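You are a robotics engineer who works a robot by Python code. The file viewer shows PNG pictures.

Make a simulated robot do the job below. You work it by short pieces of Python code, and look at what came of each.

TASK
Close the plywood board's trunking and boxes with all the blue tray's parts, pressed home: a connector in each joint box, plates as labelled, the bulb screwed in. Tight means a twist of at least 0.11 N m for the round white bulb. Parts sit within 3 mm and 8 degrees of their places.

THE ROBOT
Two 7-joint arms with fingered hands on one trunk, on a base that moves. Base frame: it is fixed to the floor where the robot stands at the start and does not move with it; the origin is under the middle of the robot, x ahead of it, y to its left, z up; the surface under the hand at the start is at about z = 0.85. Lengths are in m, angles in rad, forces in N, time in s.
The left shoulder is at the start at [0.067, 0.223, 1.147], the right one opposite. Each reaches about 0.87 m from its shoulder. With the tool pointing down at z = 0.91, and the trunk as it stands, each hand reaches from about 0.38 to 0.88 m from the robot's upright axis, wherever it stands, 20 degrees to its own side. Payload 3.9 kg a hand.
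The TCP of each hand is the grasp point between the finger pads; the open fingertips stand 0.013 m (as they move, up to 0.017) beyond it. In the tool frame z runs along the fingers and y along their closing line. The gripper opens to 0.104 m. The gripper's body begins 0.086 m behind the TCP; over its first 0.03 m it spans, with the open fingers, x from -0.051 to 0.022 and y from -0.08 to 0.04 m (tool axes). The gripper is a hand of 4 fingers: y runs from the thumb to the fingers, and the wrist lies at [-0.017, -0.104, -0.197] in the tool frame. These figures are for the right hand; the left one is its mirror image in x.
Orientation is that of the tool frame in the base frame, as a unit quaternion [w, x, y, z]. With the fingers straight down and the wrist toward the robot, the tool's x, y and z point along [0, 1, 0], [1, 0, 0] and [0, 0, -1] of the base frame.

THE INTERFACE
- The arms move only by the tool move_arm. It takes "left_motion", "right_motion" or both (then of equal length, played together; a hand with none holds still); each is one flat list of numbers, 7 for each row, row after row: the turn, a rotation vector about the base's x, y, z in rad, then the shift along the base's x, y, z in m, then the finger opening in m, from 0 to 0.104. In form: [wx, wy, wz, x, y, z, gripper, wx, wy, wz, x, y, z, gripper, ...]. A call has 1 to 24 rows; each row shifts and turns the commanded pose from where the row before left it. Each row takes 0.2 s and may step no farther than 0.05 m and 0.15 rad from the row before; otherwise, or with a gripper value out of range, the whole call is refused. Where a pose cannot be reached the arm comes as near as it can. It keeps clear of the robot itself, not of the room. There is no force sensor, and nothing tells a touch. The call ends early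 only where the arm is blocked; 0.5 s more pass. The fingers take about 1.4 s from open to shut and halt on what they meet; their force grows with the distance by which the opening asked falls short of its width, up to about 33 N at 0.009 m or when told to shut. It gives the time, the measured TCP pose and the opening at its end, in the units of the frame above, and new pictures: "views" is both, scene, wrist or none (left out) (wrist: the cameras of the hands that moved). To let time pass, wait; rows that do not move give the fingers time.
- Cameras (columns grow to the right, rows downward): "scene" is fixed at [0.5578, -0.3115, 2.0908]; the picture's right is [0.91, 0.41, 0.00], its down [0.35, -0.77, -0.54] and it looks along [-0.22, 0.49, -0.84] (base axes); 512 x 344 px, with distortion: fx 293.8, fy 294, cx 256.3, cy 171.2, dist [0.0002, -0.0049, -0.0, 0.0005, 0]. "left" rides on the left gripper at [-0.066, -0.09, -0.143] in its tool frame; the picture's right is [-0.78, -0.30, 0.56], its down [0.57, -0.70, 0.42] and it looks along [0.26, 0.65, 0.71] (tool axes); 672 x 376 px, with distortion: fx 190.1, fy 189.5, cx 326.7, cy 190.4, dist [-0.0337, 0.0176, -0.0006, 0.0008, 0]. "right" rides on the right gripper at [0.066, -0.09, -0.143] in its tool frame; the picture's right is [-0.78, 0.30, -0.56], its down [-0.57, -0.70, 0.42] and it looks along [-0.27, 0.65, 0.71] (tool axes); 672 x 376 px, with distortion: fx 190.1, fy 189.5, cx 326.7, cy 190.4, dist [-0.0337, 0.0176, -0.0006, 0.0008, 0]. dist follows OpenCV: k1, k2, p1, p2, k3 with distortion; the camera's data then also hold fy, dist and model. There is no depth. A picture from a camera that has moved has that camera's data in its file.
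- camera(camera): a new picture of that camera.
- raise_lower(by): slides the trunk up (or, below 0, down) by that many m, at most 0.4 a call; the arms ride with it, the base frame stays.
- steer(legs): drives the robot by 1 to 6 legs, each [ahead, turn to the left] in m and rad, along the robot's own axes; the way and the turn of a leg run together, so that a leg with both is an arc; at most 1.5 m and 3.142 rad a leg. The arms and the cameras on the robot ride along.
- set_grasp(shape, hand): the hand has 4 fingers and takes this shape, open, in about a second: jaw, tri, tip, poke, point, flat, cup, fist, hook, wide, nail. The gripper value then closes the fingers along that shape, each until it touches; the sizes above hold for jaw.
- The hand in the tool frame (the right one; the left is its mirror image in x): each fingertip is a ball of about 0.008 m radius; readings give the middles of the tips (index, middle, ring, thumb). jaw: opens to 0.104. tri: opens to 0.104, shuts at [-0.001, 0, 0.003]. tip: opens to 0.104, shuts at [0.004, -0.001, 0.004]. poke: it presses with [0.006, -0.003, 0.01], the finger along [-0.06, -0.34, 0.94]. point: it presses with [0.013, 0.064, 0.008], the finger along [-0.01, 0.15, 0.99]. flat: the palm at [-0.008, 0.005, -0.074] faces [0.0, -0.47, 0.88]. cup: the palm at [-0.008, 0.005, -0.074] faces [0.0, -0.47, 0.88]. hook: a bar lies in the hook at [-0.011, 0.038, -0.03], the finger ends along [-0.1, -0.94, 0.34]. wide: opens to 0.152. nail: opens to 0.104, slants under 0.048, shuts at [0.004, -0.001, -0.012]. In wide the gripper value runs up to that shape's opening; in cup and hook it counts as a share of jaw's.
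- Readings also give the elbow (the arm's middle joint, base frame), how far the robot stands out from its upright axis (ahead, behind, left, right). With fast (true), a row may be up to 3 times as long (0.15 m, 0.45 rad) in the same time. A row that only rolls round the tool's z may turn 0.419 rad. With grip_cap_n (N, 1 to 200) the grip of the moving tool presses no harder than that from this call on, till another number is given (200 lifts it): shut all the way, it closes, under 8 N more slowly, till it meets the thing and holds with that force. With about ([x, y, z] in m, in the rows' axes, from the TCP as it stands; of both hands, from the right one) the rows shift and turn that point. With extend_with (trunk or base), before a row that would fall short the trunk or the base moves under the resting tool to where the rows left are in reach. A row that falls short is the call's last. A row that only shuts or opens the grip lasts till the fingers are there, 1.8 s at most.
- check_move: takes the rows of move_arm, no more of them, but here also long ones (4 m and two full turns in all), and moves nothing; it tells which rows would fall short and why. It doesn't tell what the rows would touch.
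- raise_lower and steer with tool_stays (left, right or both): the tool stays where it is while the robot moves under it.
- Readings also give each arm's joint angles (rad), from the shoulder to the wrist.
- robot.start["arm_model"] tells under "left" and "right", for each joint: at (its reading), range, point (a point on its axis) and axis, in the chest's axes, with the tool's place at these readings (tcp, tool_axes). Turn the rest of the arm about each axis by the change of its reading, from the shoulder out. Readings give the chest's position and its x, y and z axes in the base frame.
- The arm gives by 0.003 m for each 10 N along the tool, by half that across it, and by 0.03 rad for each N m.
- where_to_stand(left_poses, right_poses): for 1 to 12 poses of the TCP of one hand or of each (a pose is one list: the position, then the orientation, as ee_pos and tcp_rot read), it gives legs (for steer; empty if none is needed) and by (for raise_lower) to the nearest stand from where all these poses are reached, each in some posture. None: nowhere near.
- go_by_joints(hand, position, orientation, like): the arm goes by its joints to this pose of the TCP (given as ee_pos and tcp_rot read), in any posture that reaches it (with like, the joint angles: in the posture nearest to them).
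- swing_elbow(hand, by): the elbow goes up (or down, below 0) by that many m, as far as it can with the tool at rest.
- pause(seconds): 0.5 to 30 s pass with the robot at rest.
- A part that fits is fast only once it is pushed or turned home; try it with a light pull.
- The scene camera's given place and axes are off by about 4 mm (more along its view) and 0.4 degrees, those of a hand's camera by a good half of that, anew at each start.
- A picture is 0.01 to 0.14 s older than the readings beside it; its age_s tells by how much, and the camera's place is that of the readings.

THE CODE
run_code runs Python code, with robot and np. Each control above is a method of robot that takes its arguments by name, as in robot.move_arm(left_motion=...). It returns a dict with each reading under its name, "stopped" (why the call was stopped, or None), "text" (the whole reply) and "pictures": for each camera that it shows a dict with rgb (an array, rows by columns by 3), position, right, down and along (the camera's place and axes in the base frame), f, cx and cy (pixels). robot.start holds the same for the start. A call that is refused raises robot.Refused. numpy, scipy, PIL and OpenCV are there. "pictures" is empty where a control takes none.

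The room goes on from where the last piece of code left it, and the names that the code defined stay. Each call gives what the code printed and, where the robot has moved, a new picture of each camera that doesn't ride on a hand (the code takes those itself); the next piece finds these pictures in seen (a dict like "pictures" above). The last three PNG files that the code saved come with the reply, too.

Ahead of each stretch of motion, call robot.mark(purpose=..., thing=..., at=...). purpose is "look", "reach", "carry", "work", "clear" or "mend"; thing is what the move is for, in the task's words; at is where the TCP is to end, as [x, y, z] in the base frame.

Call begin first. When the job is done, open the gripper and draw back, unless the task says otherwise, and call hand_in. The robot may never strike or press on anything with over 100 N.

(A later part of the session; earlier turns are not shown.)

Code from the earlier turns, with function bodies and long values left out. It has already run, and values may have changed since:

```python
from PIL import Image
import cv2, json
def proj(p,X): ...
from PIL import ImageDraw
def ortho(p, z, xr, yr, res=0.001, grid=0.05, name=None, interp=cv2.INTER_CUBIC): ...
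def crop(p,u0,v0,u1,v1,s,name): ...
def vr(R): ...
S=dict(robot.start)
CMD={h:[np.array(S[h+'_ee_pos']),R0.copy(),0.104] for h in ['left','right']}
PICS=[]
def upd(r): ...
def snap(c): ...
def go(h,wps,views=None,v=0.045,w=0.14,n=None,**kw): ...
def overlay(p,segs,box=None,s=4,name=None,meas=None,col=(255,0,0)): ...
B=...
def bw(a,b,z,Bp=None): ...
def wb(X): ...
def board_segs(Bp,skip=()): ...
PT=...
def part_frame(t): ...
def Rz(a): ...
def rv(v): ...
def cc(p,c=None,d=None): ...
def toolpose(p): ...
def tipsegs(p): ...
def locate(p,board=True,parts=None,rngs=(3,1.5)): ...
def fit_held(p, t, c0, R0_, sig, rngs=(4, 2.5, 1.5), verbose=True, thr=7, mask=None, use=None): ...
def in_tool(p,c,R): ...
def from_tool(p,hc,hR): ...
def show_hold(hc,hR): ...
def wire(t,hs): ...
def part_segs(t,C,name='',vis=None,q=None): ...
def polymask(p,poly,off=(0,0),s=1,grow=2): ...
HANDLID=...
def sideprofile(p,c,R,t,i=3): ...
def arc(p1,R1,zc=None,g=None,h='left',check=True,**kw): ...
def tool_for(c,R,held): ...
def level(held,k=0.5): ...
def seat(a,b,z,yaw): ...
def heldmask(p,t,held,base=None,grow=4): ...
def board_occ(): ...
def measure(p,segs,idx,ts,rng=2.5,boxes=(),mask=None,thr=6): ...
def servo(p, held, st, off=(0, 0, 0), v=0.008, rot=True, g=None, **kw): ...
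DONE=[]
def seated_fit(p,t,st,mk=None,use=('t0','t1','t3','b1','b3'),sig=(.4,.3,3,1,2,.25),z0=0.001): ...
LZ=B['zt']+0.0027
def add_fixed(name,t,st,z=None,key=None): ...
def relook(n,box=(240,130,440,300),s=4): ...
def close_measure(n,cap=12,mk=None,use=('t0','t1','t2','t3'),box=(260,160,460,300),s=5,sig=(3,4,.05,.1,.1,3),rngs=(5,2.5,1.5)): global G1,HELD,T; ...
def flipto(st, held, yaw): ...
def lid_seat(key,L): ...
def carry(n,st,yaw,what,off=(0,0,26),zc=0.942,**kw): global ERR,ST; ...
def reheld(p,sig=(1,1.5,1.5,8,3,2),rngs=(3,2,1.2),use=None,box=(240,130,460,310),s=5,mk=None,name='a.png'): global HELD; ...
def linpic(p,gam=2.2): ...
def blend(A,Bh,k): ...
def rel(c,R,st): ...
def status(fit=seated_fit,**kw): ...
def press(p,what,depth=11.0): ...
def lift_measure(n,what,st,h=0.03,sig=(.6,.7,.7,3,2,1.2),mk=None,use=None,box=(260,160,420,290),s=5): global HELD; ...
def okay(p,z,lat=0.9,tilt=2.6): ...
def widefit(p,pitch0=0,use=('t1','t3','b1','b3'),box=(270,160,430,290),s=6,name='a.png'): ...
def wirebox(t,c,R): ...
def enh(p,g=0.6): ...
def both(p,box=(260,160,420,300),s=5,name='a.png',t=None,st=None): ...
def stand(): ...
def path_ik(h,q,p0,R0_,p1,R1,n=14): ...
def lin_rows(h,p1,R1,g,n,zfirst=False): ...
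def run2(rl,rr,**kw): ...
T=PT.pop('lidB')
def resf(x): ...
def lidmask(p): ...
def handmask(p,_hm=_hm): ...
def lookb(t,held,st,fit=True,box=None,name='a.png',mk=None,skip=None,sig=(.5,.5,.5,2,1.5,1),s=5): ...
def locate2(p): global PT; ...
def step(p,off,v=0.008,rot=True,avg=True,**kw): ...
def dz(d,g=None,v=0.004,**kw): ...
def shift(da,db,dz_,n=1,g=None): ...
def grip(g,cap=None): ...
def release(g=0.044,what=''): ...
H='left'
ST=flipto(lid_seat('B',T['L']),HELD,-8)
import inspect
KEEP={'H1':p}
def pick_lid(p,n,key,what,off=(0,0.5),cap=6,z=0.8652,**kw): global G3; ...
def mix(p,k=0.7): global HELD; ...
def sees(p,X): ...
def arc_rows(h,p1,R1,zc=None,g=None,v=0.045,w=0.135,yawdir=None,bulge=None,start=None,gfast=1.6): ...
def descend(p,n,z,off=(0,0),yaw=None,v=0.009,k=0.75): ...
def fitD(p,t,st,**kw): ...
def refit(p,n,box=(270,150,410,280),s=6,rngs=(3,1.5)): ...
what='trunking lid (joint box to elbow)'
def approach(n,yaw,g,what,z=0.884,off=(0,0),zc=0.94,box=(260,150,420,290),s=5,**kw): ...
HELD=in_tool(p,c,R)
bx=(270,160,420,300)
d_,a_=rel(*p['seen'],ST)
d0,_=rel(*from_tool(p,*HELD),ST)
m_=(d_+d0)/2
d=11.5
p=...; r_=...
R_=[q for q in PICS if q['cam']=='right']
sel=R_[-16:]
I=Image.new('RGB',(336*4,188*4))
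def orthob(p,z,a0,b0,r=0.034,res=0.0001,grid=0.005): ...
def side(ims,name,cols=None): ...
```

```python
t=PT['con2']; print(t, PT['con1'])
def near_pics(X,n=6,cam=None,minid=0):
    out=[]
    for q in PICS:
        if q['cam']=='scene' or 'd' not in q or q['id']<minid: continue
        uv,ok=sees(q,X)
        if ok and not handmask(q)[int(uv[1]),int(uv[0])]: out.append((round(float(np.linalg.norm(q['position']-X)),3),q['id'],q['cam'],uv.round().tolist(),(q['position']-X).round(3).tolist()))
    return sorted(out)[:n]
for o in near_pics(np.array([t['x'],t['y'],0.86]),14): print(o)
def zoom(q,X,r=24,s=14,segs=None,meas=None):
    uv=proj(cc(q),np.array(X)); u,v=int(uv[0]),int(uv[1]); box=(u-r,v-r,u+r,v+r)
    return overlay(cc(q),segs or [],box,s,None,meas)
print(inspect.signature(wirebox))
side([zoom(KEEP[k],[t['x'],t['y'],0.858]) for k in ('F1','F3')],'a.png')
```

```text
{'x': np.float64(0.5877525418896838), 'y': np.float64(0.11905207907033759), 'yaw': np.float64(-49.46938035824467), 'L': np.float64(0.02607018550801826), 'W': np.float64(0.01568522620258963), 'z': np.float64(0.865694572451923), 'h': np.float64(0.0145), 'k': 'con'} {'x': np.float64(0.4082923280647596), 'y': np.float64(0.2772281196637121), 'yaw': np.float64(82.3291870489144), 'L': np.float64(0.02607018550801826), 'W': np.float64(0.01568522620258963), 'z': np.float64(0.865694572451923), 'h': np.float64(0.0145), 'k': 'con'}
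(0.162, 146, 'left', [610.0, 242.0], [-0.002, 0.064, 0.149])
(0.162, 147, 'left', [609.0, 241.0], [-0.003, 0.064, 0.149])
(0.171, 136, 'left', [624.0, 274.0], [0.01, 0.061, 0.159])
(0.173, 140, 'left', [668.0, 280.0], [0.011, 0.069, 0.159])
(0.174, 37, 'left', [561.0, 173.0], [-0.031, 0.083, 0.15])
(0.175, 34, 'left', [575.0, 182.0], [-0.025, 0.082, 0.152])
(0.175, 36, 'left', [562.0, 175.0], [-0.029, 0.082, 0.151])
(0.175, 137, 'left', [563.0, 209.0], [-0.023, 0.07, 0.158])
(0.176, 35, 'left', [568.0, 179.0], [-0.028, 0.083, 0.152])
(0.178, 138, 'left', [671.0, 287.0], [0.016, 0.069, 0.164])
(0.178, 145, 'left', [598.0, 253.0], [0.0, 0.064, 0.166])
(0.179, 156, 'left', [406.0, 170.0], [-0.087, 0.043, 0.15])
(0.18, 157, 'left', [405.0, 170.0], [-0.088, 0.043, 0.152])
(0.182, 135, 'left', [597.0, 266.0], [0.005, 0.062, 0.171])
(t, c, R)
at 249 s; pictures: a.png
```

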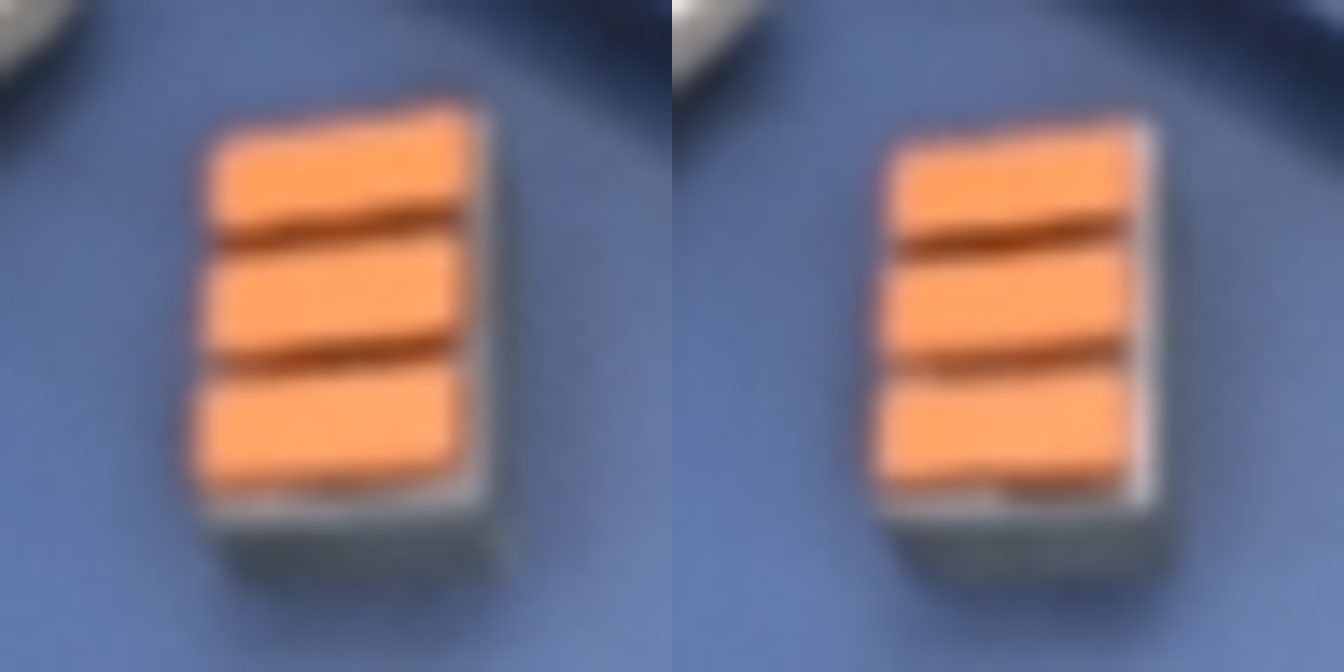

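```python
def orthop(p,c,yaw,r=0.025,res=0.0001,grid=0.005):
    aa=np.arange(r,-r,-res); A_,B_=np.meshgrid(aa,aa,indexing='ij'); R=Rz(yaw)
    X=np.array(c)+A_[...,None]*R[:,0]+B_[...,None]*R[:,1]
    uv=proj(cc(p),X).astype(np.float32); I=Image.fromarray(cv2.remap(np.asarray(p['rgb']).astype(np.uint8),uv[...,0],uv[...,1],cv2.INTER_CUBIC))
    D=ImageDraw.Draw(I,'RGBA')
    for g in np.arange(-np.floor(r/grid)*grid,r,grid):
        k=(r-g)/res; D.line([(0,k),(I.width,k)],fill=(255,255,0,60)); D.line([(k,0),(k,I.height)],fill=(255,255,0,60)); D.text((2,k),'%d'%round(g*1e3),fill=(255,0,0)); D.text((k+2,2),'%d'%round(g*1e3),fill=(255,0,0))
    v=R.T@(cc(p)['position']-c); D.text((20,I.height-14),'%d cam/h %.2f %.2f'%(p['id'],v[0]/v[2],v[1]/v[2]),fill=(255,255,0))
    return I
PI={q['id']:q for q in PICS}
c=np.array([t['x'],t['y'],0.8657])
al=near_pics(c,60); print([(o[1],o[0],o[4]) for o in al])
side([orthop(PI[i],c,t['yaw'],0.0225) for i in (156,KEEP['F3']['id'],146,37,KEEP['A4']['id'],2)],'a.png',3)
```

```text
[(146, 0.157, [-0.002, 0.064, 0.143]), (147, 0.157, [-0.003, 0.064, 0.143]), (136, 0.165, [0.01, 0.061, 0.153]), (34, 0.17, [-0.025, 0.082, 0.146]), (36, 0.17, [-0.029, 0.082, 0.146]), (37, 0.17, [-0.031, 0.083, 0.144]), (137, 0.17, [-0.023, 0.07, 0.153]), (35, 0.171, [-0.028, 0.083, 0.146]), (145, 0.172, [0.0, 0.064, 0.16]), (156, 0.174, [-0.087, 0.043, 0.144]), (157, 0.175, [-0.088, 0.043, 0.146]), (135, 0.177, [0.005, 0.062, 0.166]), (148, 0.185, [-0.004, 0.065, 0.174]), (33, 0.186, [-0.023, 0.082, 0.165]), (155, 0.189, [-0.088, 0.043, 0.161]), (158, 0.199, [-0.088, 0.044, 0.173]), (13, 0.205, [-0.114, 0.092, 0.143]), (14, 0.205, [-0.114, 0.092, 0.143]), (12, 0.206, [-0.114, 0.093, 0.144]), (17, 0.206, [-0.115, 0.093, 0.144]), (18, 0.206, [-0.116, 0.092, 0.144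]), (15, 0.207, [-0.114, 0.094, 0.144]), (11, 0.214, [-0.113, 0.091, 0.158]), (9, 0.215, [-0.139, 0.03, 0.161]), (16, 0.225, [-0.115, 0.095, 0.169]), (19, 0.229, [-0.117, 0.093, 0.174]), (66, 0.262, [-0.175, -0.121, 0.154]), (67, 0.262, [-0.175, -0.121, 0.154]), (153, 0.294, [-0.089, -0.232, 0.157]), (154, 0.295, [-0.089, -0.231, 0.161]), (7, 0.297, [-0.139, 0.05, 0.258]), (152, 0.297, [-0.089, -0.23, 0.164]), (81, 0.302, [-0.138, -0.206, 0.174]), (150, 0.302, [-0.087, -0.233, 0.172]), (151, 0.304, [-0.089, -0.234, 0.172]), (64, 0.305, [-0.186, -0.152, 0.189]), (149, 0.316, [-0.09, -0.24, 0.185]), (59, 0.365, [-0.216, 0.257, 0.144]), (60, 0.365, [-0.217, 0.256, 0.144]), (58, 0.371, [-0.215, 0.256, 0.163]), (61, 0.376, [-0.216, 0.256, 0.171]), (100, 0.408, [-0.106, -0.35, 0.183]), (101, 0.408, [-0.106, -0.35, 0.183]), (62, 0.417, [-0.109, -0.359, 0.183]), (1, 0.433, [-0.259, 0.231, 0.258]), (3, 0.468, [-0.187, -0.253, 0.347]), (2, 0.486, [-0.177, -0.111, 0.438])]
at 249 s; pictures: a.png
```

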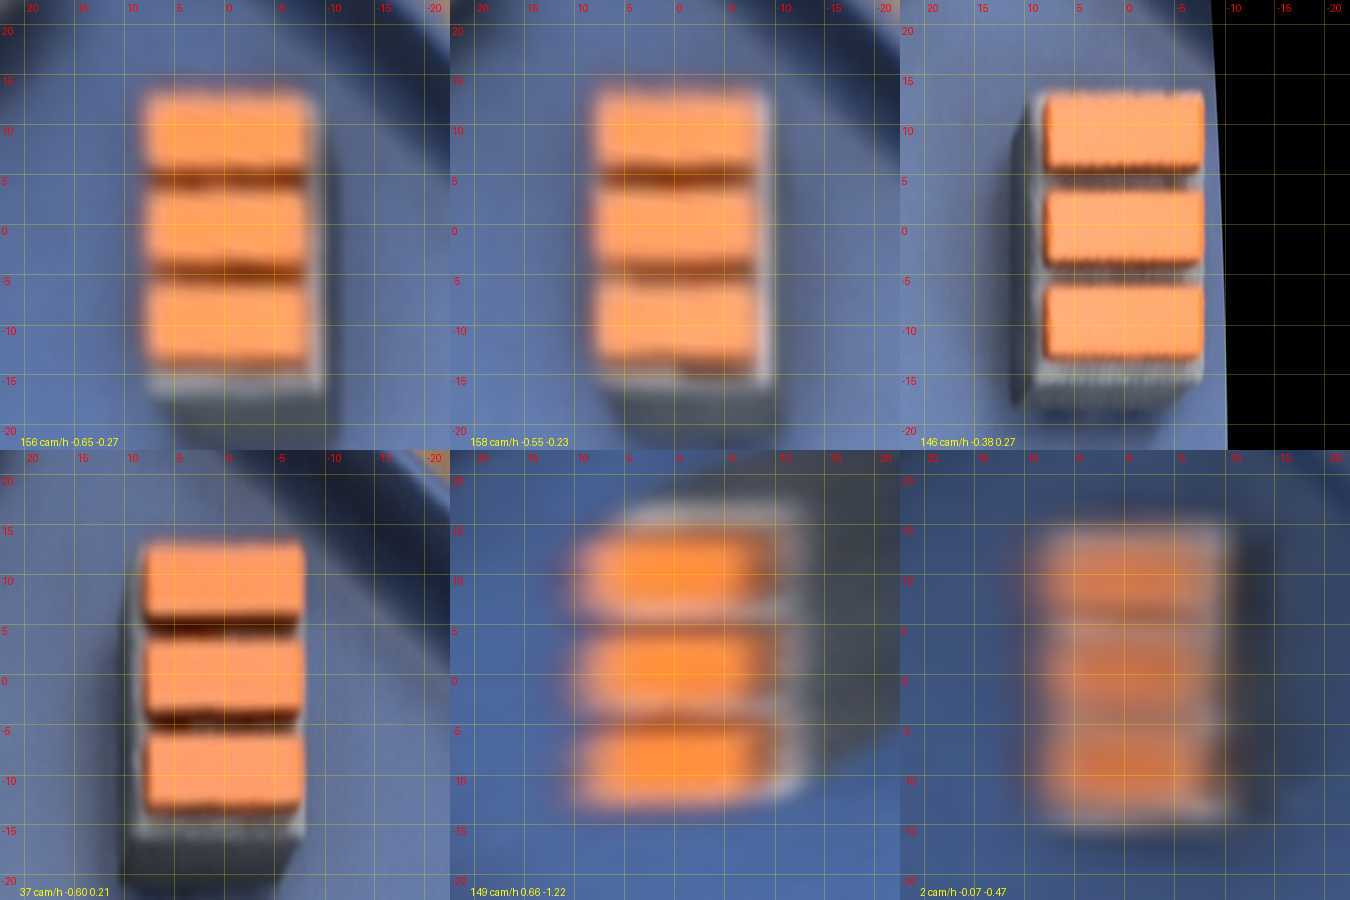

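```python
ims=[ortho(cc(PI[i]),0.861,(0.53,0.75),(0.06,0.18),0.00025,0.01) for i in (156,9)]
side(ims,'a.png')
for i in (156,9): print(cc(PI[i])['position'])
print(PT['sock'] if 'sock' in PT else PT.keys())
```

```text
[0.49804383 0.16493377 1.00900151]
[0.44518487 0.15057725 1.02691138]
{'x': np.float64(0.6716738983678141), 'y': np.float64(0.12616531860408706), 'yaw': np.float64(-7.610205148243031), 'L': np.float64(0.0856161147097465), 'W': np.float64(0.057695749275939914), 'z': np.float64(0.8637493139106277), 'h': 0.003, 'k': 'plate'}
at 249 s; pictures: a.png
```

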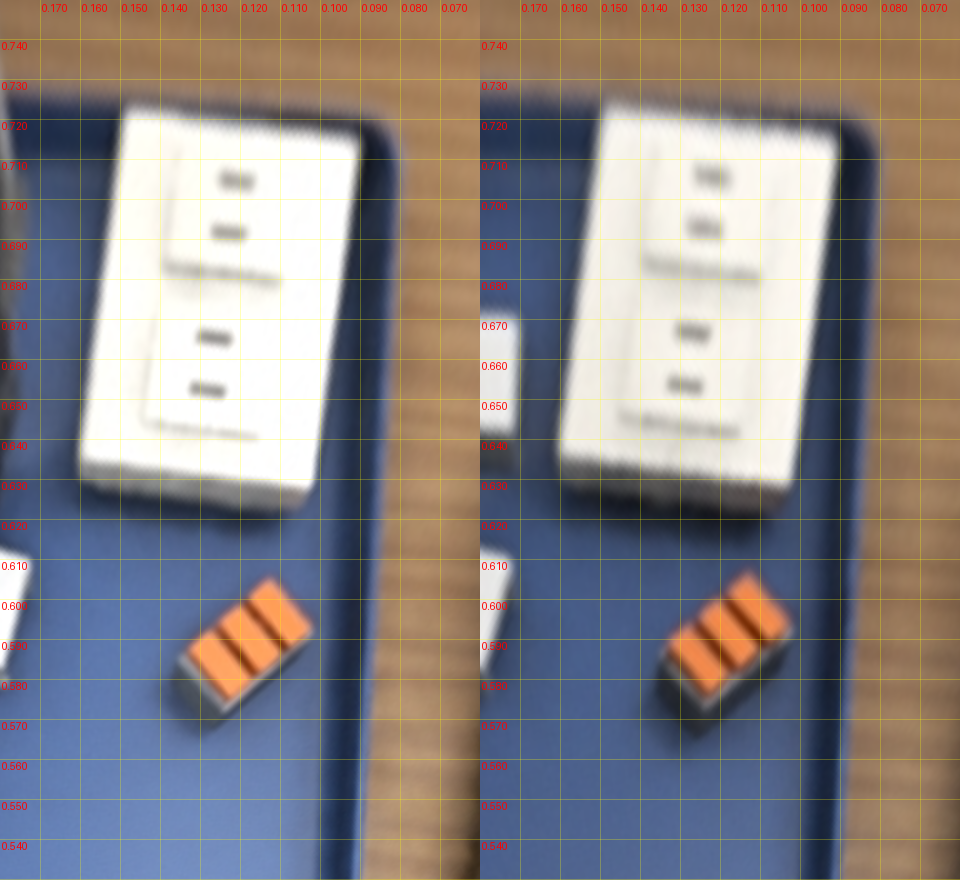

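```python
release(0.036,what)
what='connector (joint box by the lamp run)'
t=PT['con2']
p=approach('con2',t['yaw']+90,0.029,what,z=0.888,off=(-1.2,0.5),zc=0.955,box=(280,160,410,280),s=7); KEEP['c2_1']=p
tp,tR=toolpose(p); c,R=part_frame(PT['con2']); print(tp.round(4),'in tool',(tR.T@(c-tp)*1e3).round(1))
crop(p,0,0,672,376,2,'b.png')
```

```text
left t=250.0 pos [ 0.5631 -0.3296  0.8859] err mm [-1.3  3.1  0.2] rot err [-0.13  0.17  0.  ] gap 0.0373 q [ 0.88  0.04 -1.17  0.89  0.17 -1.19  1.59]
left t=253.4 pos [0.5899 0.1203 0.8884] err mm [-0.7  4.4  0.4] rot err [-0.15 -0.06 -0.18] gap 0.0306 q [ 0.07  0.88 -0.65  1.86  0.11 -1.55  1.91]
con2 moved -0.6 -0.5 1.7 pts 9 tool vs cmd [-0.9  4.6 -0.3] tips [[-8.7, 21.7, 4.6], [11.8, 22.4, 3.1], [0.4, -24.2, 2.2]]
[0.5897 0.1205 0.8877] in tool [ 0.3 -3.3 22. ]
at 253 s; pictures: scene, a.png, b.png
```

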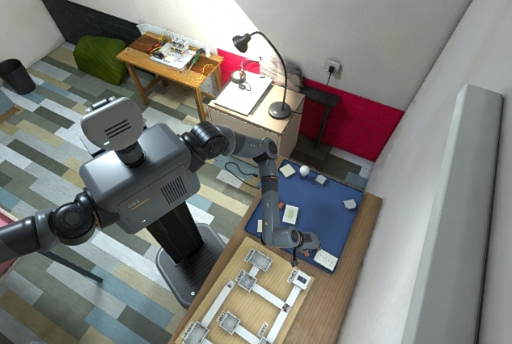

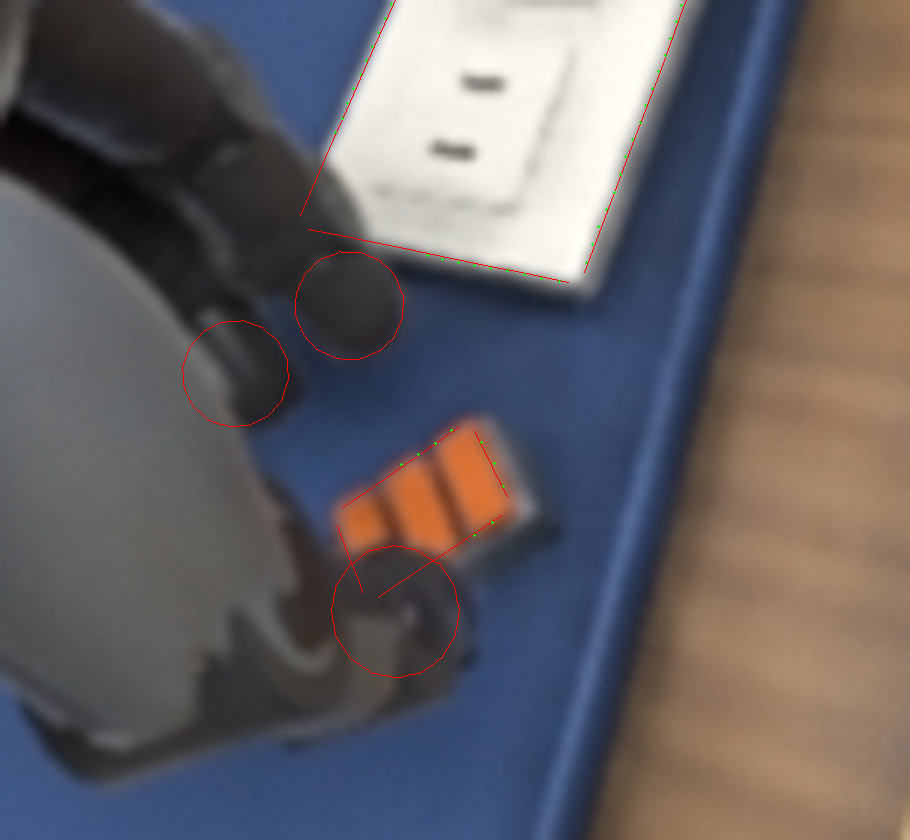

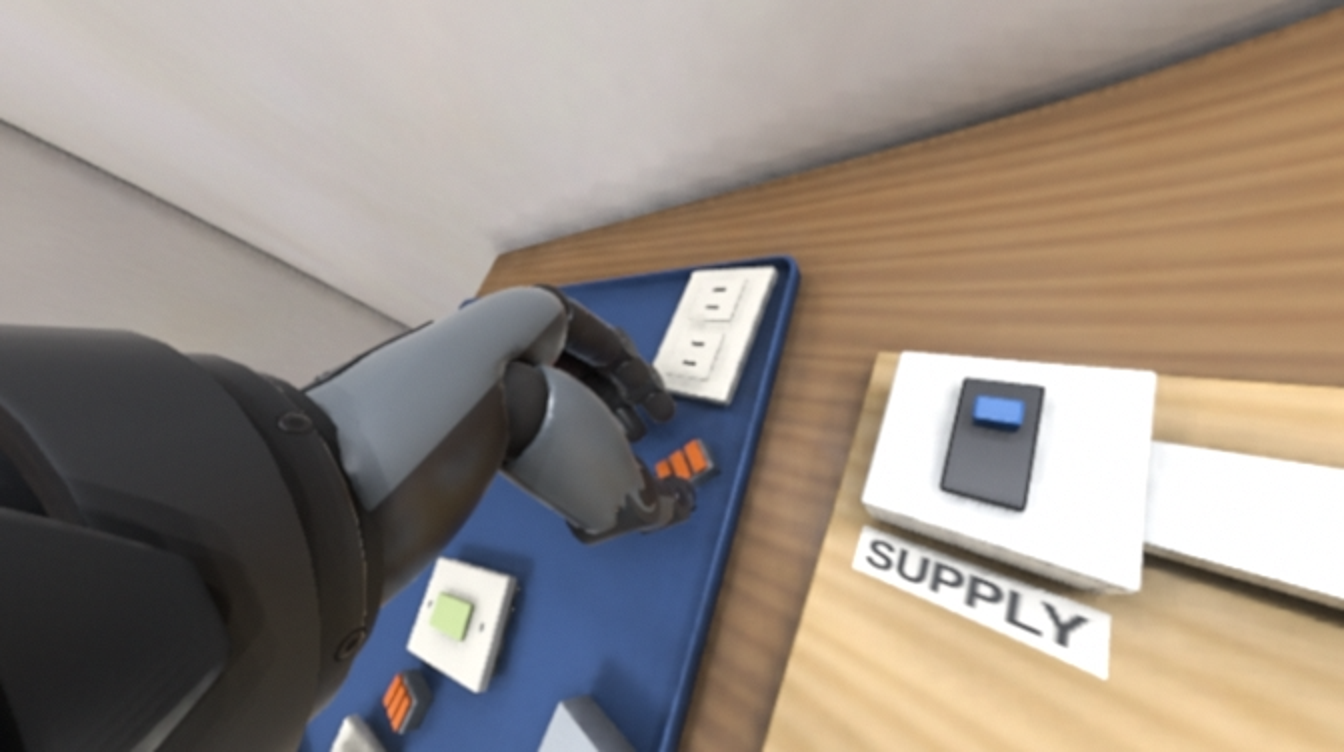

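```python
from scipy.optimize import least_squares
from scipy.ndimage import gaussian_filter
def raster(q,polys,box,ss=8):
    m=np.zeros(((box[3]-box[1])*ss,(box[2]-box[0])*ss),np.uint8)
    for X in polys:
        uv=(proj(q,np.array(X))-[box[0],box[1]]+0.5)*ss-0.5
        cv2.fillPoly(m,[np.round(uv*64).astype(np.int32)],255,cv2.LINE_AA,6)
    return m.astype(np.float32)/255
def down_ss(m,ss,sg): return gaussian_filter(m.reshape(m.shape[0]//ss,ss,m.shape[1]//ss,ss).mean((1,3)),sg)
def boxfaces(c,R,lo,hi,C):
    out={}
    for ax in range(3):
        for sg,val in ((-1,lo[ax]),(1,hi[ax])):
            o=[k for k in range(3) if k!=ax]; P_=[]
            for u_,v_ in ((lo[o[0]],lo[o[1]]),(hi[o[0]],lo[o[1]]),(hi[o[0]],hi[o[1]]),(lo[o[0]],hi[o[1]])):
                x=np.zeros(3);x[ax]=val;x[o[0]]=u_;x[o[1]]=v_;P_.append(c+R@x)
            if (C-P_[0])@R[:,ax]*sg>0: out[(ax,sg)]=P_
    return out
LEV=[(np.array([x0-3.55,-7.6,-2.4])*1e-3,np.array([x0+3.55,7.6,0])*1e-3) for x0 in(-9.45,0,9.45)]
BODY=(np.array([-14.6,-8.9,-15.2])*1e-3,np.array([14.6,8.9,-2.4])*1e-3)
def con_segs(c,R,C):
    s=[]
    for lo,hi in LEV:
        f=boxfaces(c,R,lo,hi,C)[(2,1)]; s+=[(f[i],f[(i+1)%4]) for i in range(4)]
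    for f in boxfaces(c,R,*BODY,C).values(): s+=[(f[i],f[(i+1)%4]) for i in range(4)]
    return s
def ballmask(p,grow=1.0,r=0.0085):
    tp,tR=toolpose(p); q=cc(p); m=np.zeros(p['rgb'].shape[:2],np.uint8)
    for x in p['tips'][[0,1,3]]:
        X=tp+tR@x; uv=proj(q,X); cv2.circle(m,(int(round(uv[0])),int(round(uv[1]))),int(round(190*r/np.linalg.norm(X-q['position'])+grow)),1,-1)
    return m
def fit_con(p,c0,R0_,sig=(2,2,.1,.1,.1,4),mask=None,name='a.png',s=16,r=22,verbose=True):
    q=cc(p); C=q['position']; uv=proj(q,c0); box=(int(uv[0])-r,int(uv[1])-r,int(uv[0])+r,int(uv[1])+r)
    im=np.asarray(p['rgb'],float)[box[1]:box[3],box[0]:box[2]]; I=im[...,0]-im[...,1]
    mk=(handmask(p) if mask is None else mask)[box[1]:box[3],box[0]:box[2]]>0; sig=np.array(sig,float)
    def PR(x): return c0+R0_@x[:3]*1e-3,R0_@rv(np.radians(x[3:]))
    def layers(x):
        c,R=PR(x); F=[boxfaces(c,R,lo,hi,C) for lo,hi in LEV]
        top=raster(q,[f[(2,1)] for f in F],box); sd=raster(q,[v for f in F for k,v in f.items() if k!=(2,1)],box)*(1-top)
        bd=raster(q,list(boxfaces(c,R,*BODY,C).values()),box)*(1-top)*(1-sd)
        return [down_ss(m,8,0.85) for m in(top,sd,bd)]
    x=np.zeros(6)
    for it in range(9):
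        L0=layers(x); near=gaussian_filter(L0[0],1.5)>0.04; ok=near&~mk
        def res(x,L=None):
            L=layers(x) if L is None else L; A=np.c_[np.stack([l[ok] for l in L],1),np.ones(ok.sum())]
            k=np.linalg.solve(A.T@A+np.diag([0,.3,.3,0]),A.T@I[ok]); return (A@k-I[ok]),k
        e,k=res(x,L0); J=np.zeros((len(e),6))
        for j in range(6):
            if sig[j]>0.15: h=0.25 if j<3 else 1.0; J[:,j]=(res(x+h*np.eye(6)[j])[0]-res(x-h*np.eye(6)[j])[0])/(2*h)
        w=1/(1+(e/14)**2)/18**2; Hh=J.T@(J*w[:,None])+np.diag(1/sig**2); dx=-np.linalg.solve(Hh,J.T@(w*e)+x/sig**2); x+=dx
        if np.abs(dx).max()<0.02: break
    c,R=PR(x)
    if verbose: print('con dx',x.round(2),'sd',np.sqrt(np.diag(np.linalg.inv(Hh))).round(2),'rms',e.std().round(1),'k',k.round(0),'n',ok.sum())
    if name:
        I_=overlay(q,con_segs(c,R,C),box,s,None); D=ImageDraw.Draw(I_)
        for v,u in zip(*np.nonzero(near&mk)): D.point(((u+.5)*s,(v+.5)*s),fill=(0,255,255))
        I_.save(name)
    return c,R
print(HANDLID)
c,R=fit_con(p,*part_frame(PT['con2']),mask=lidmask(p)|ballmask(p)); print(c,np.degrees(np.arctan2(R[1,0],R[0,0])))
```

```text
[(-2000, 1700), (-700, 1700), (-500, 1100), (0, 640), (130, 750), (165, 765), (220, 845), (280, 875), (490, 825), (520, 830), (660, 765), (690, 720), (680, 630), (610, 598), (550, 600), (500, 560), (470, 525), (520, 470), (600, 410), (625, 360), (560, 245), (490, 170), (430, 60), (340, -20), (100, -130), (-900, 230), (-2000, 100)]
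con dx [ 0.08  0.43  0.    0.    0.   -0.89] sd [0.1  0.11 0.1  0.1  0.1  0.65] rms 5.7 k [105.  73.  17.  -7.] n 315
[0.58750126 0.11876748 0.86569457] -48.673177061508355
at 253 s; pictures: a.png
```

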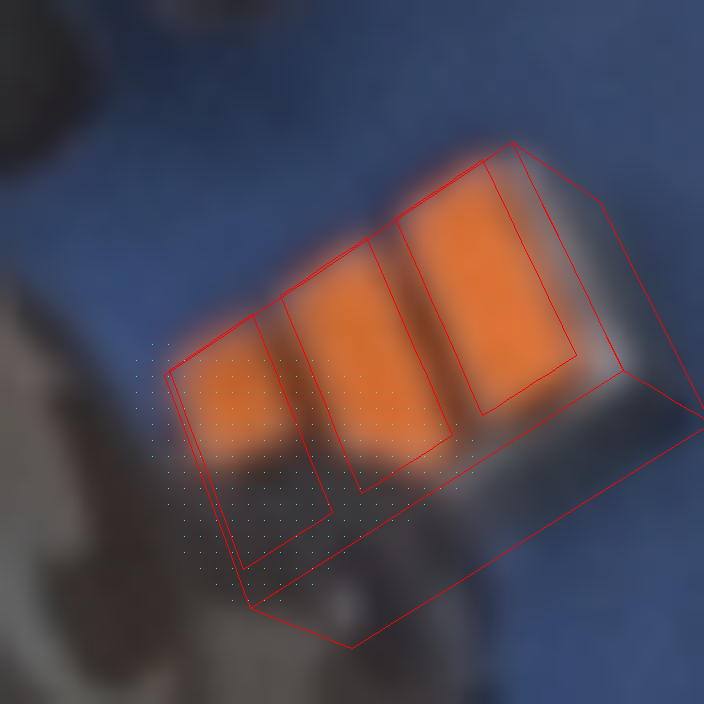

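```python
def setpt(n,c,R): PT[n].update(x=c[0],y=c[1],yaw=np.degrees(np.arctan2(R[1,0],R[0,0])))
setpt('con2',c,R)
descend(p,'con2',0.8693,(-1.3,1.5),yaw=PT['con2']['yaw']+90,v=0.008,k=0.85)
q=snap('left'); q['skip']=tuple(DONE); tp,tR=locate(q,True,[k for k in PT if k!='con2']); print(tp.round(4),((tp-CMD[H][0])*1e3).round(1),'in tool',(tR.T@(c-tp)*1e3).round(1))
if tp[2]<0.8705:
    grip(0.0,4); upd(robot.pause(seconds=0.5))
    q=snap('left'); q['skip']=tuple(DONE); tp,tR=locate(q,True,[k for k in PT if k!='con2']); print(tp.round(4),S['left_finger_gap'],np.round(q['tips'][[0,1,3]]*1e3,1).tolist())
    T=PT['con2']; c,R=fit_con(q,*part_frame(T),mask=lidmask(q)|ballmask(q)); HELD=in_tool(q,c,R); show_hold(*HELD)
overlay(cc(q),tipsegs(q),(280,160,410,280),7,'b.png')
```

```text
left t=254.3 pos [0.5886 0.1186 0.8698] err mm [-1.8  4.   0.2] rot err [-0.15 -0.06  0.  ] gap 0.0306 q [ 0.08  0.85 -0.68  1.8   0.09 -1.52  1.93]
[0.5891 0.119  0.8696] [-1.3  4.5 -0. ] in tool [ 0.9 -1.4  3.9]
left t=255.6 pos [0.5889 0.1187 0.8702] err mm [-1.5  4.1  0.6] rot err [-0.35 -0.22  0.  ] gap 0.0175 q [ 0.08  0.85 -0.68  1.8   0.09 -1.52  1.94]
[0.5893 0.119  0.8701] 0.0161 [[-7.8, 14.1, 4.0], [10.5, 14.5, 2.9], [-0.1, -17.5, 2.4]]
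con dx [0.02 0.12 0.   0.   0.   1.64] sd [0.13 0.27 0.1  0.1  0.1  1.3 ] rms 8.8 k [ 61.  28. -13.  20.] n 268
in tool [ 1.03 -1.4   4.42] rot [0.21 0.02 1.37]
at 256 s; pictures: scene, a.png, b.png
```

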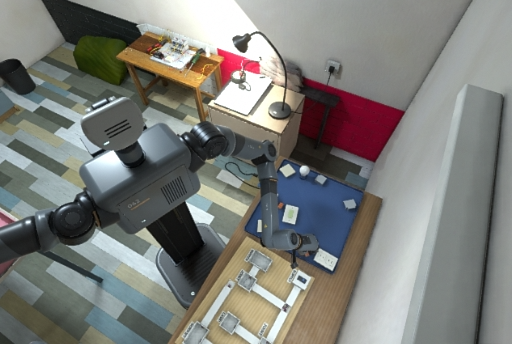

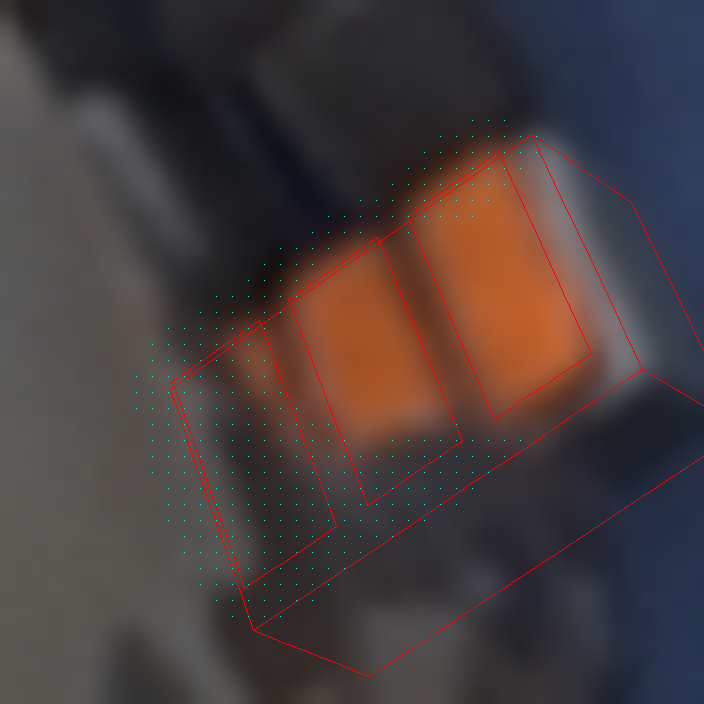

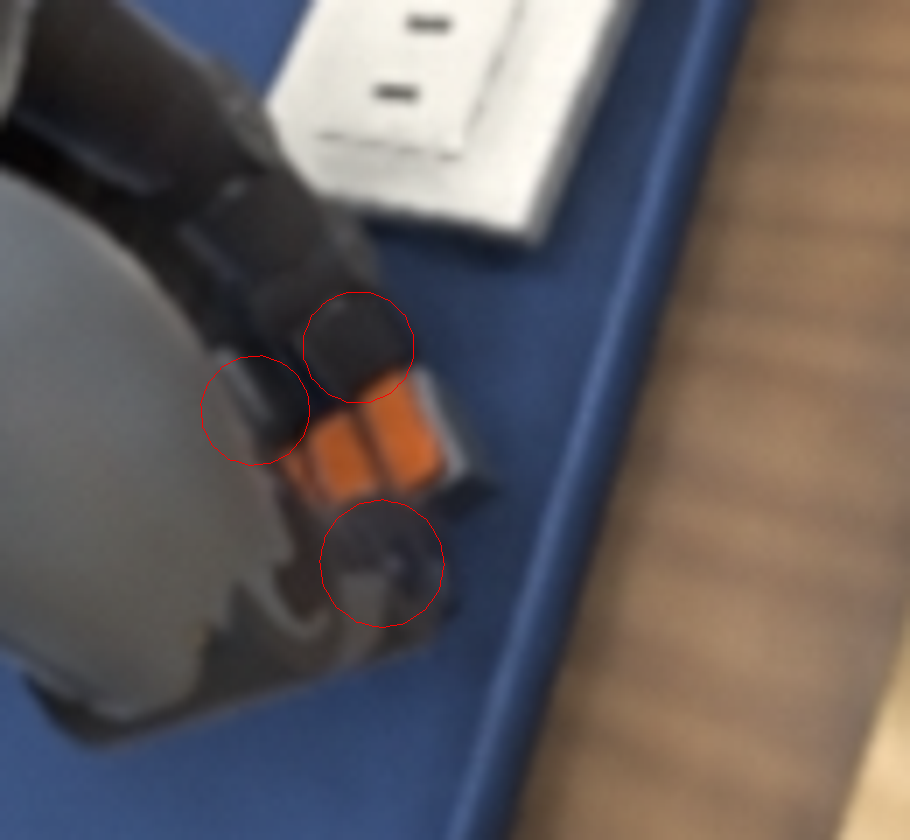

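```python
src=inspect.getsource(fit_con).replace("A=np.c_[np.stack([l[ok] for l in L],1),np.ones(ok.sum())]","vv,uu=np.nonzero(ok); A=np.c_[np.stack([l[ok] for l in L],1),np.ones(ok.sum()),L[0][ok]*(uu-r)/10,L[0][ok]*(vv-r)/10]").replace("np.diag([0,.3,.3,0])","np.diag([0,.3,.3,0,.3,.3])")
exec(src)
THUMBC=[(0,100),(190,340),(280,468),(320,500),(385,488),(445,515),(462,600),(430,660),(90,745),(-300,640),(-300,170)]
def conmask(p): return polymask(p,THUMBC,(280,160),7,1)
c,R=fit_con(q,c,R,mask=conmask(q)); HELD=in_tool(q,c,R); show_hold(*HELD)
CZ=0.8772
def con_seat(a,b): return seat(a,b,CZ,90)
robot.mark(purpose='carry',thing=what,at=[float(x) for x in bw(B['a1'],B['bj'],0.893)])
go(H,[(CMD[H][0]+[0,0,0.02],None,None)],v=0.01)
q=snap('left'); c,R=fit_con(q,*from_tool(q,*HELD),sig=(.6,1,.7,2,2,1.5),mask=conmask(q),name='b.png'); HELD=in_tool(q,c,R); show_hold(*HELD)
```

```text
con dx [-0.12  0.5   0.    0.    0.    0.36] sd [0.13 0.2  0.1  0.1  0.1  1.  ] rms 4.6 k [68. 47. -0.  9. 14.  4.] n 327
in tool [ 1.16 -0.9   4.42] rot [0.21 0.02 1.73]
left t=257.0 pos [0.5888 0.1188 0.8902] err mm [-1.6  4.2  0.6] rot err [-0.3  -0.11  0.16] gap 0.016 q [ 0.08  0.88 -0.66  1.87  0.12 -1.57  1.93]
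con dx [ 0.04 -0.18  0.09  1.32  0.08  0.41] sd [0.24 0.42 0.55 1.39 1.31 0.84] rms 4.8 k [73. 55.  3.  6. 16.  3.] n 330
in tool [ 1.12 -1.08  4.33] rot [ 0.32 -1.31  2.14]
at 257 s; pictures: scene, a.png, b.png
```

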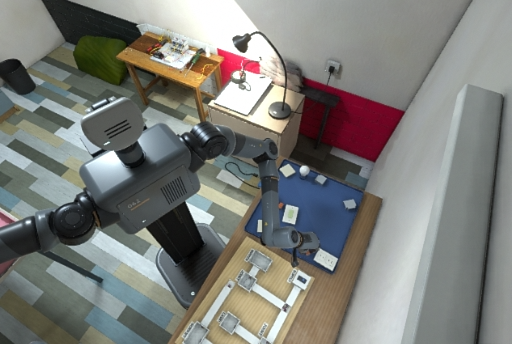

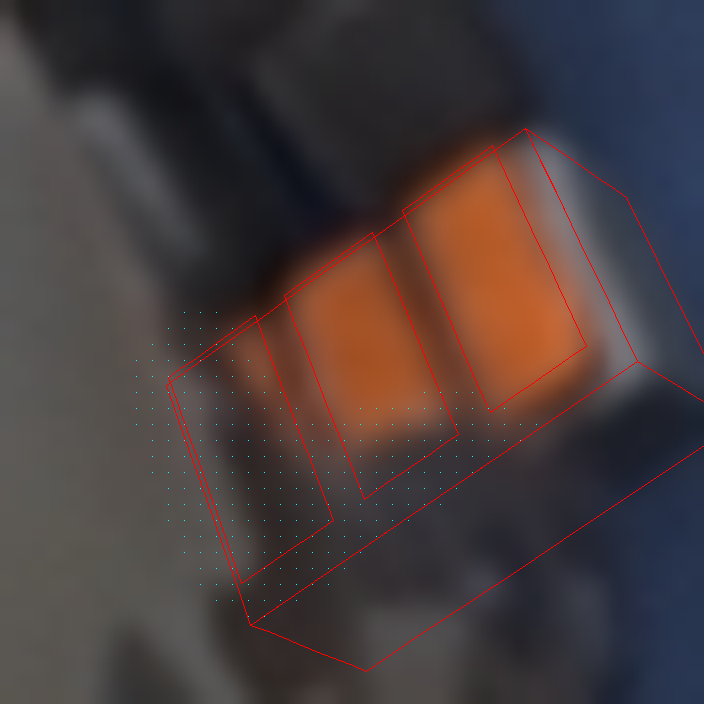

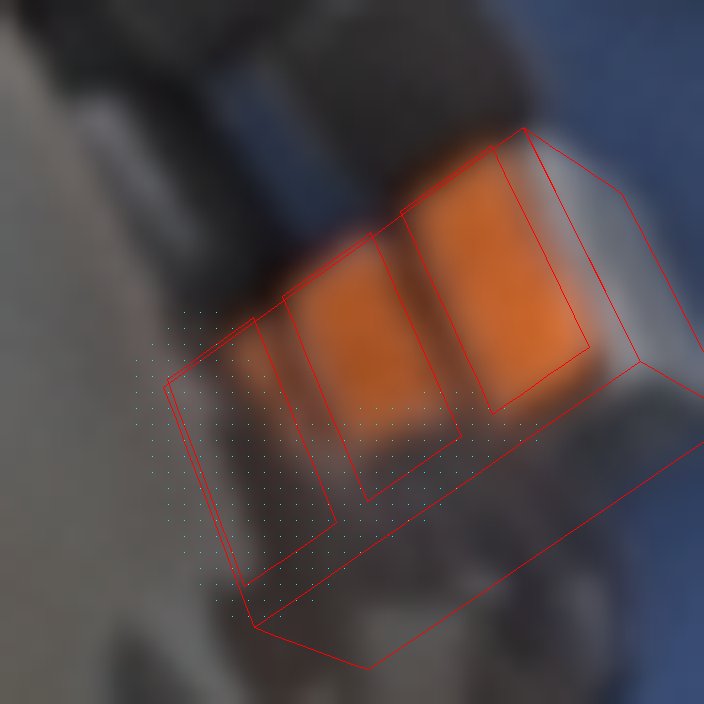

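```python
HELD=level(HELD,0.3); T=dict(PT['con2'],L=0.0293,W=0.018,h=0.0152)
carry('con2',con_seat(B['a1'],B['bj']),-8,what,off=(1.3,-2.6,24),zc=0.955)
def lookc(fit=True,sig=(.6,.8,.7,1.5,1.5,1.5),name='a.png'):
    p=snap(H); p['mask']=heldmask(p,T,HELD); p['skip']=tuple(DONE); tp,tR=locate2(p)
    print('tool',tp.round(4),'vs cmd',((tp-CMD[H][0])*1e3).round(1),np.degrees(vr(tR@CMD[H][1].T)).round(2),'n',[len(b['idx']) for b in p['blocks']],'gap',S[H+'_finger_gap'],np.round(p['tips'][[0,1,3]]*1e3,1).tolist())
    print('pred',*rel(*from_tool(p,*HELD),ST))
    if fit:
        p['seen']=fit_con(p,*from_tool(p,*HELD),sig=sig,mask=conmask(p),name=name); print('seen',*rel(*p['seen'],ST))
    return p
p=lookc(); overlay(cc(p),board_segs(B,tuple(DONE))+tipsegs(p),(260,150,430,310),6,'b.png')
```

```text
left t=260.1 pos [ 0.5726 -0.2719  0.9078] err mm [1.6 3.7 1.8] rot err [ 0.06 -0.08  0.11] gap 0.0148 q [ 0.77  0.29 -1.11  1.26  0.18 -1.28  1.47]
tool [ 0.5731 -0.2723  0.9068] vs cmd [2.2 3.4 0.8] [ 0.16 -0.03  0.23] n [23, 58, 81, 60, 63, 62, 65] gap 0.0148 [[-7.8, 14.1, 4.0], [11.6, 14.4, 4.3], [-0.1, -17.5, 2.4]]
pred [ 2.99  1.03 25.32] [ 0.16 -0.01  0.23]
con dx [-0.18 -0.57 -0.12 -0.    0.16 -0.25] sd [0.24 0.4  0.56 1.29 1.25 0.97] rms 4.3 k [ 47.  27.   0.   9.  17. -10.] n 313
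seen [ 2.42  1.2  25.2 ] [ 0.32 -0.   -0.01]
at 260 s; pictures: scene, a.png, b.png
```

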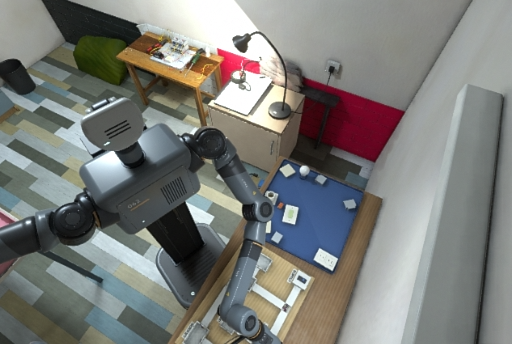

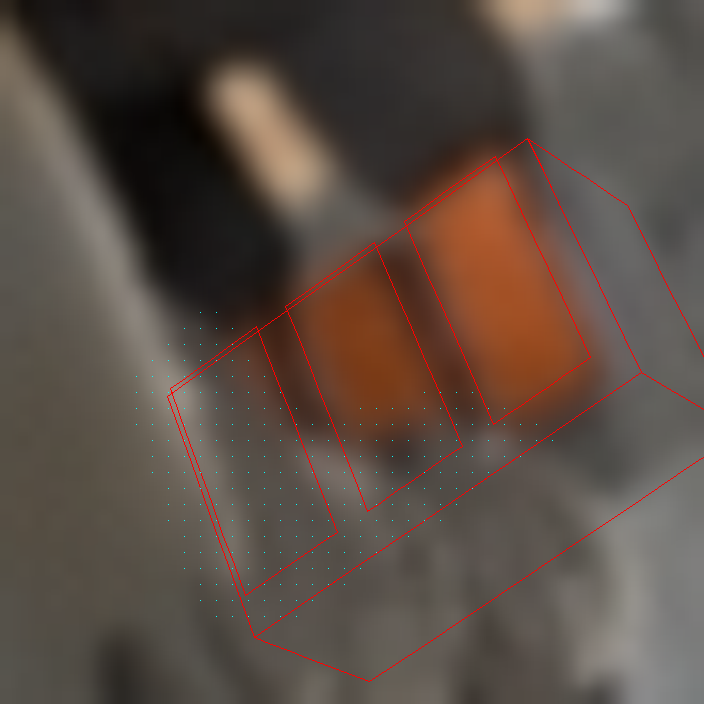

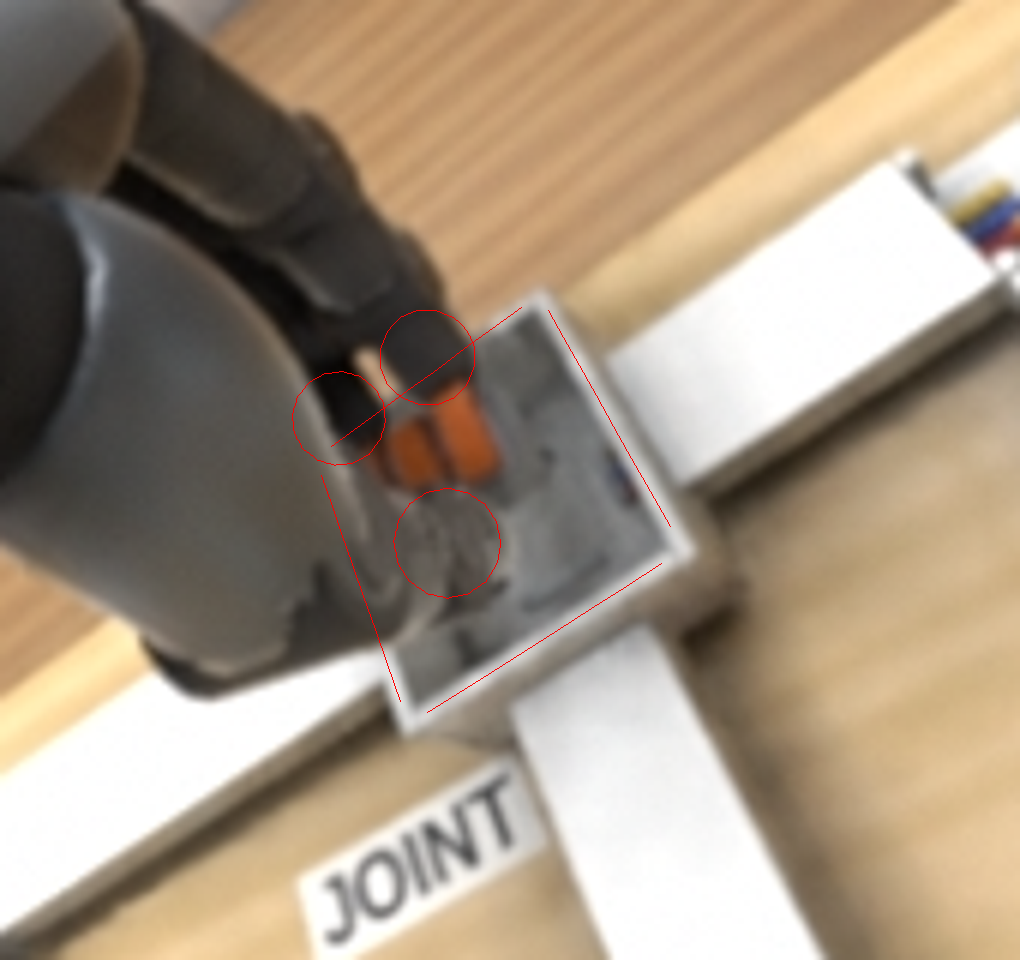

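```python
mix(p,0.8)
step(p,(0.3,0,14.0),avg=False,v=0.005)
p=lookc(); overlay(cc(p),board_segs(B,tuple(DONE))+tipsegs(p),(260,150,430,310),6,'b.png')
```

```text
left t=261.2 pos [ 0.5673 -0.2729  0.8962] err mm [-1.3  3.5  1.4] rot err [ 0.27 -0.03  0.15] gap 0.0144 q [ 0.76  0.27 -1.13  1.23  0.16 -1.25  1.48]
tool [ 0.5696 -0.274   0.8963] vs cmd [1.  2.4 1.5] [ 0.31 -0.25  0.32] n [16, 60, 80, 64, 62, 61, 65] gap 0.0144 [[-7.8, 14.1, 4.0], [11.2, 13.7, 3.1], [0.6, -16.5, 2.4]]
pred [-0.76 -1.06 14.69] [ 0.19 -0.2   0.09]
con dx [-0.15 -0.38 -0.16  0.17 -0.11 -0.42] sd [0.25 0.4  0.56 1.27 1.24 0.97] rms 4.4 k [52. 24. -1.  9. 13. -6.] n 313
seen [-1.14 -0.91 14.53] [ 0.08 -0.36 -0.33]
at 261 s; pictures: scene, a.png, b.png
```

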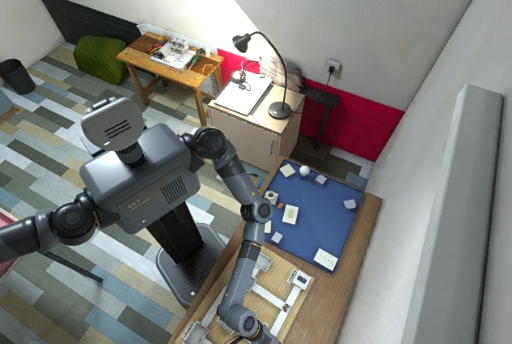

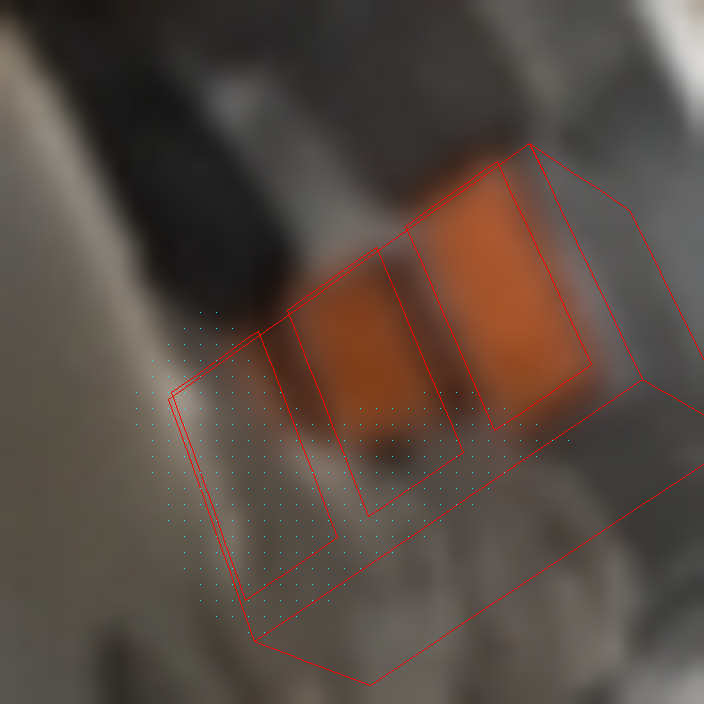

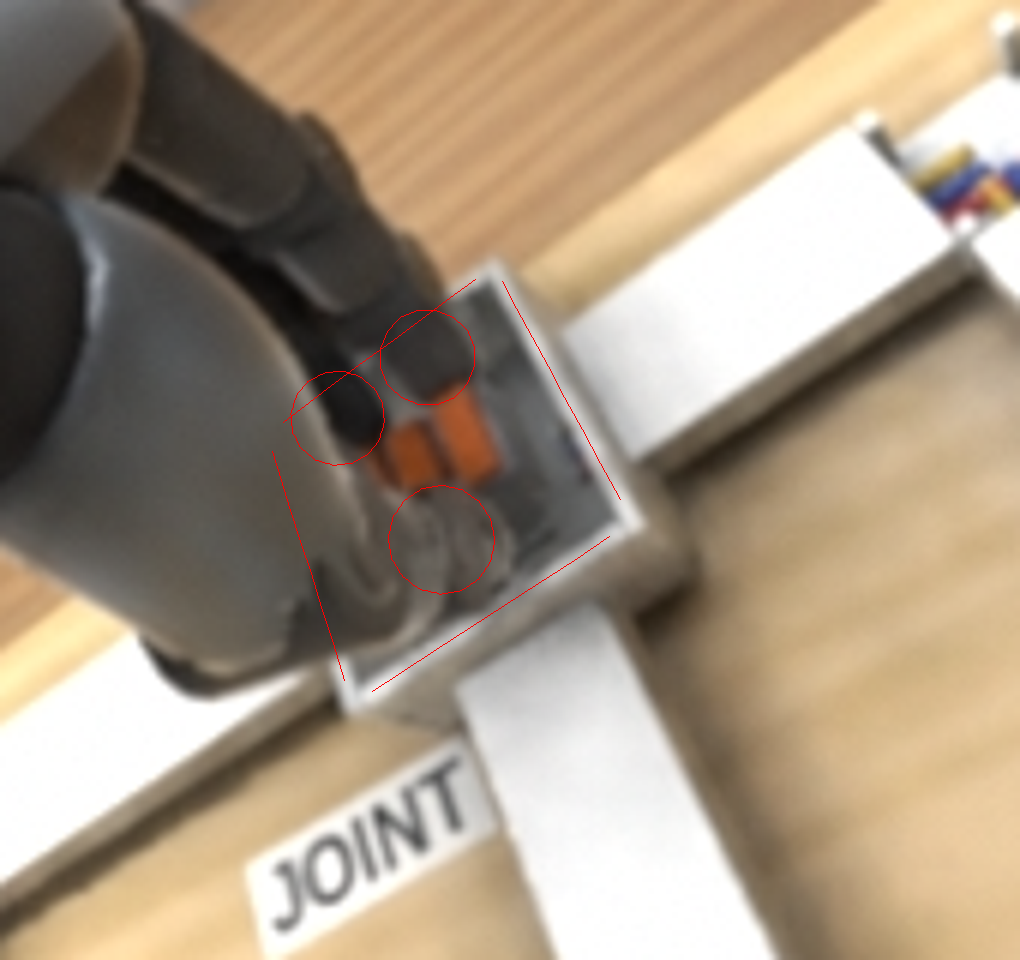

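```python
mix(p,0.6)
shift(1.1,1.1,-5.0,n=2)
p=lookc(); overlay(cc(p),board_segs(B,tuple(DONE))+tipsegs(p),(260,150,430,310),6,'b.png')
```

```text
left t=261.9 pos [ 0.5678 -0.2732  0.8941] err mm [-2.   2.3  4.3] rot err [-0.07 -0.17 -0.1 ] gap 0.0144 q [ 0.76  0.27 -1.13  1.23  0.16 -1.24  1.48]
tool [ 0.5694 -0.2736  0.8948] vs cmd [-0.4  1.9  5. ] [ 0.03 -0.34  0.12] n [11, 59, 80, 57, 49, 62, 32] gap 0.0144 [[-7.8, 14.1, 4.0], [10.7, 13.0, 3.7], [-0.8, -16.7, 2.8]]
pred [-1.18 -0.64 13.07] [-0.15 -0.42 -0.36]
con dx [ 0.34 -0.54 -0.07  0.97  0.68  1.37] sd [0.24 0.42 0.53 1.35 1.27 1.04] rms 4.4 k [46. 29.  1.  9. 13. -8.] n 319
seen [-1.72 -0.98 13.  ] [ 0.52 -1.39  1.01]
at 262 s; pictures: scene, a.png, b.png
```

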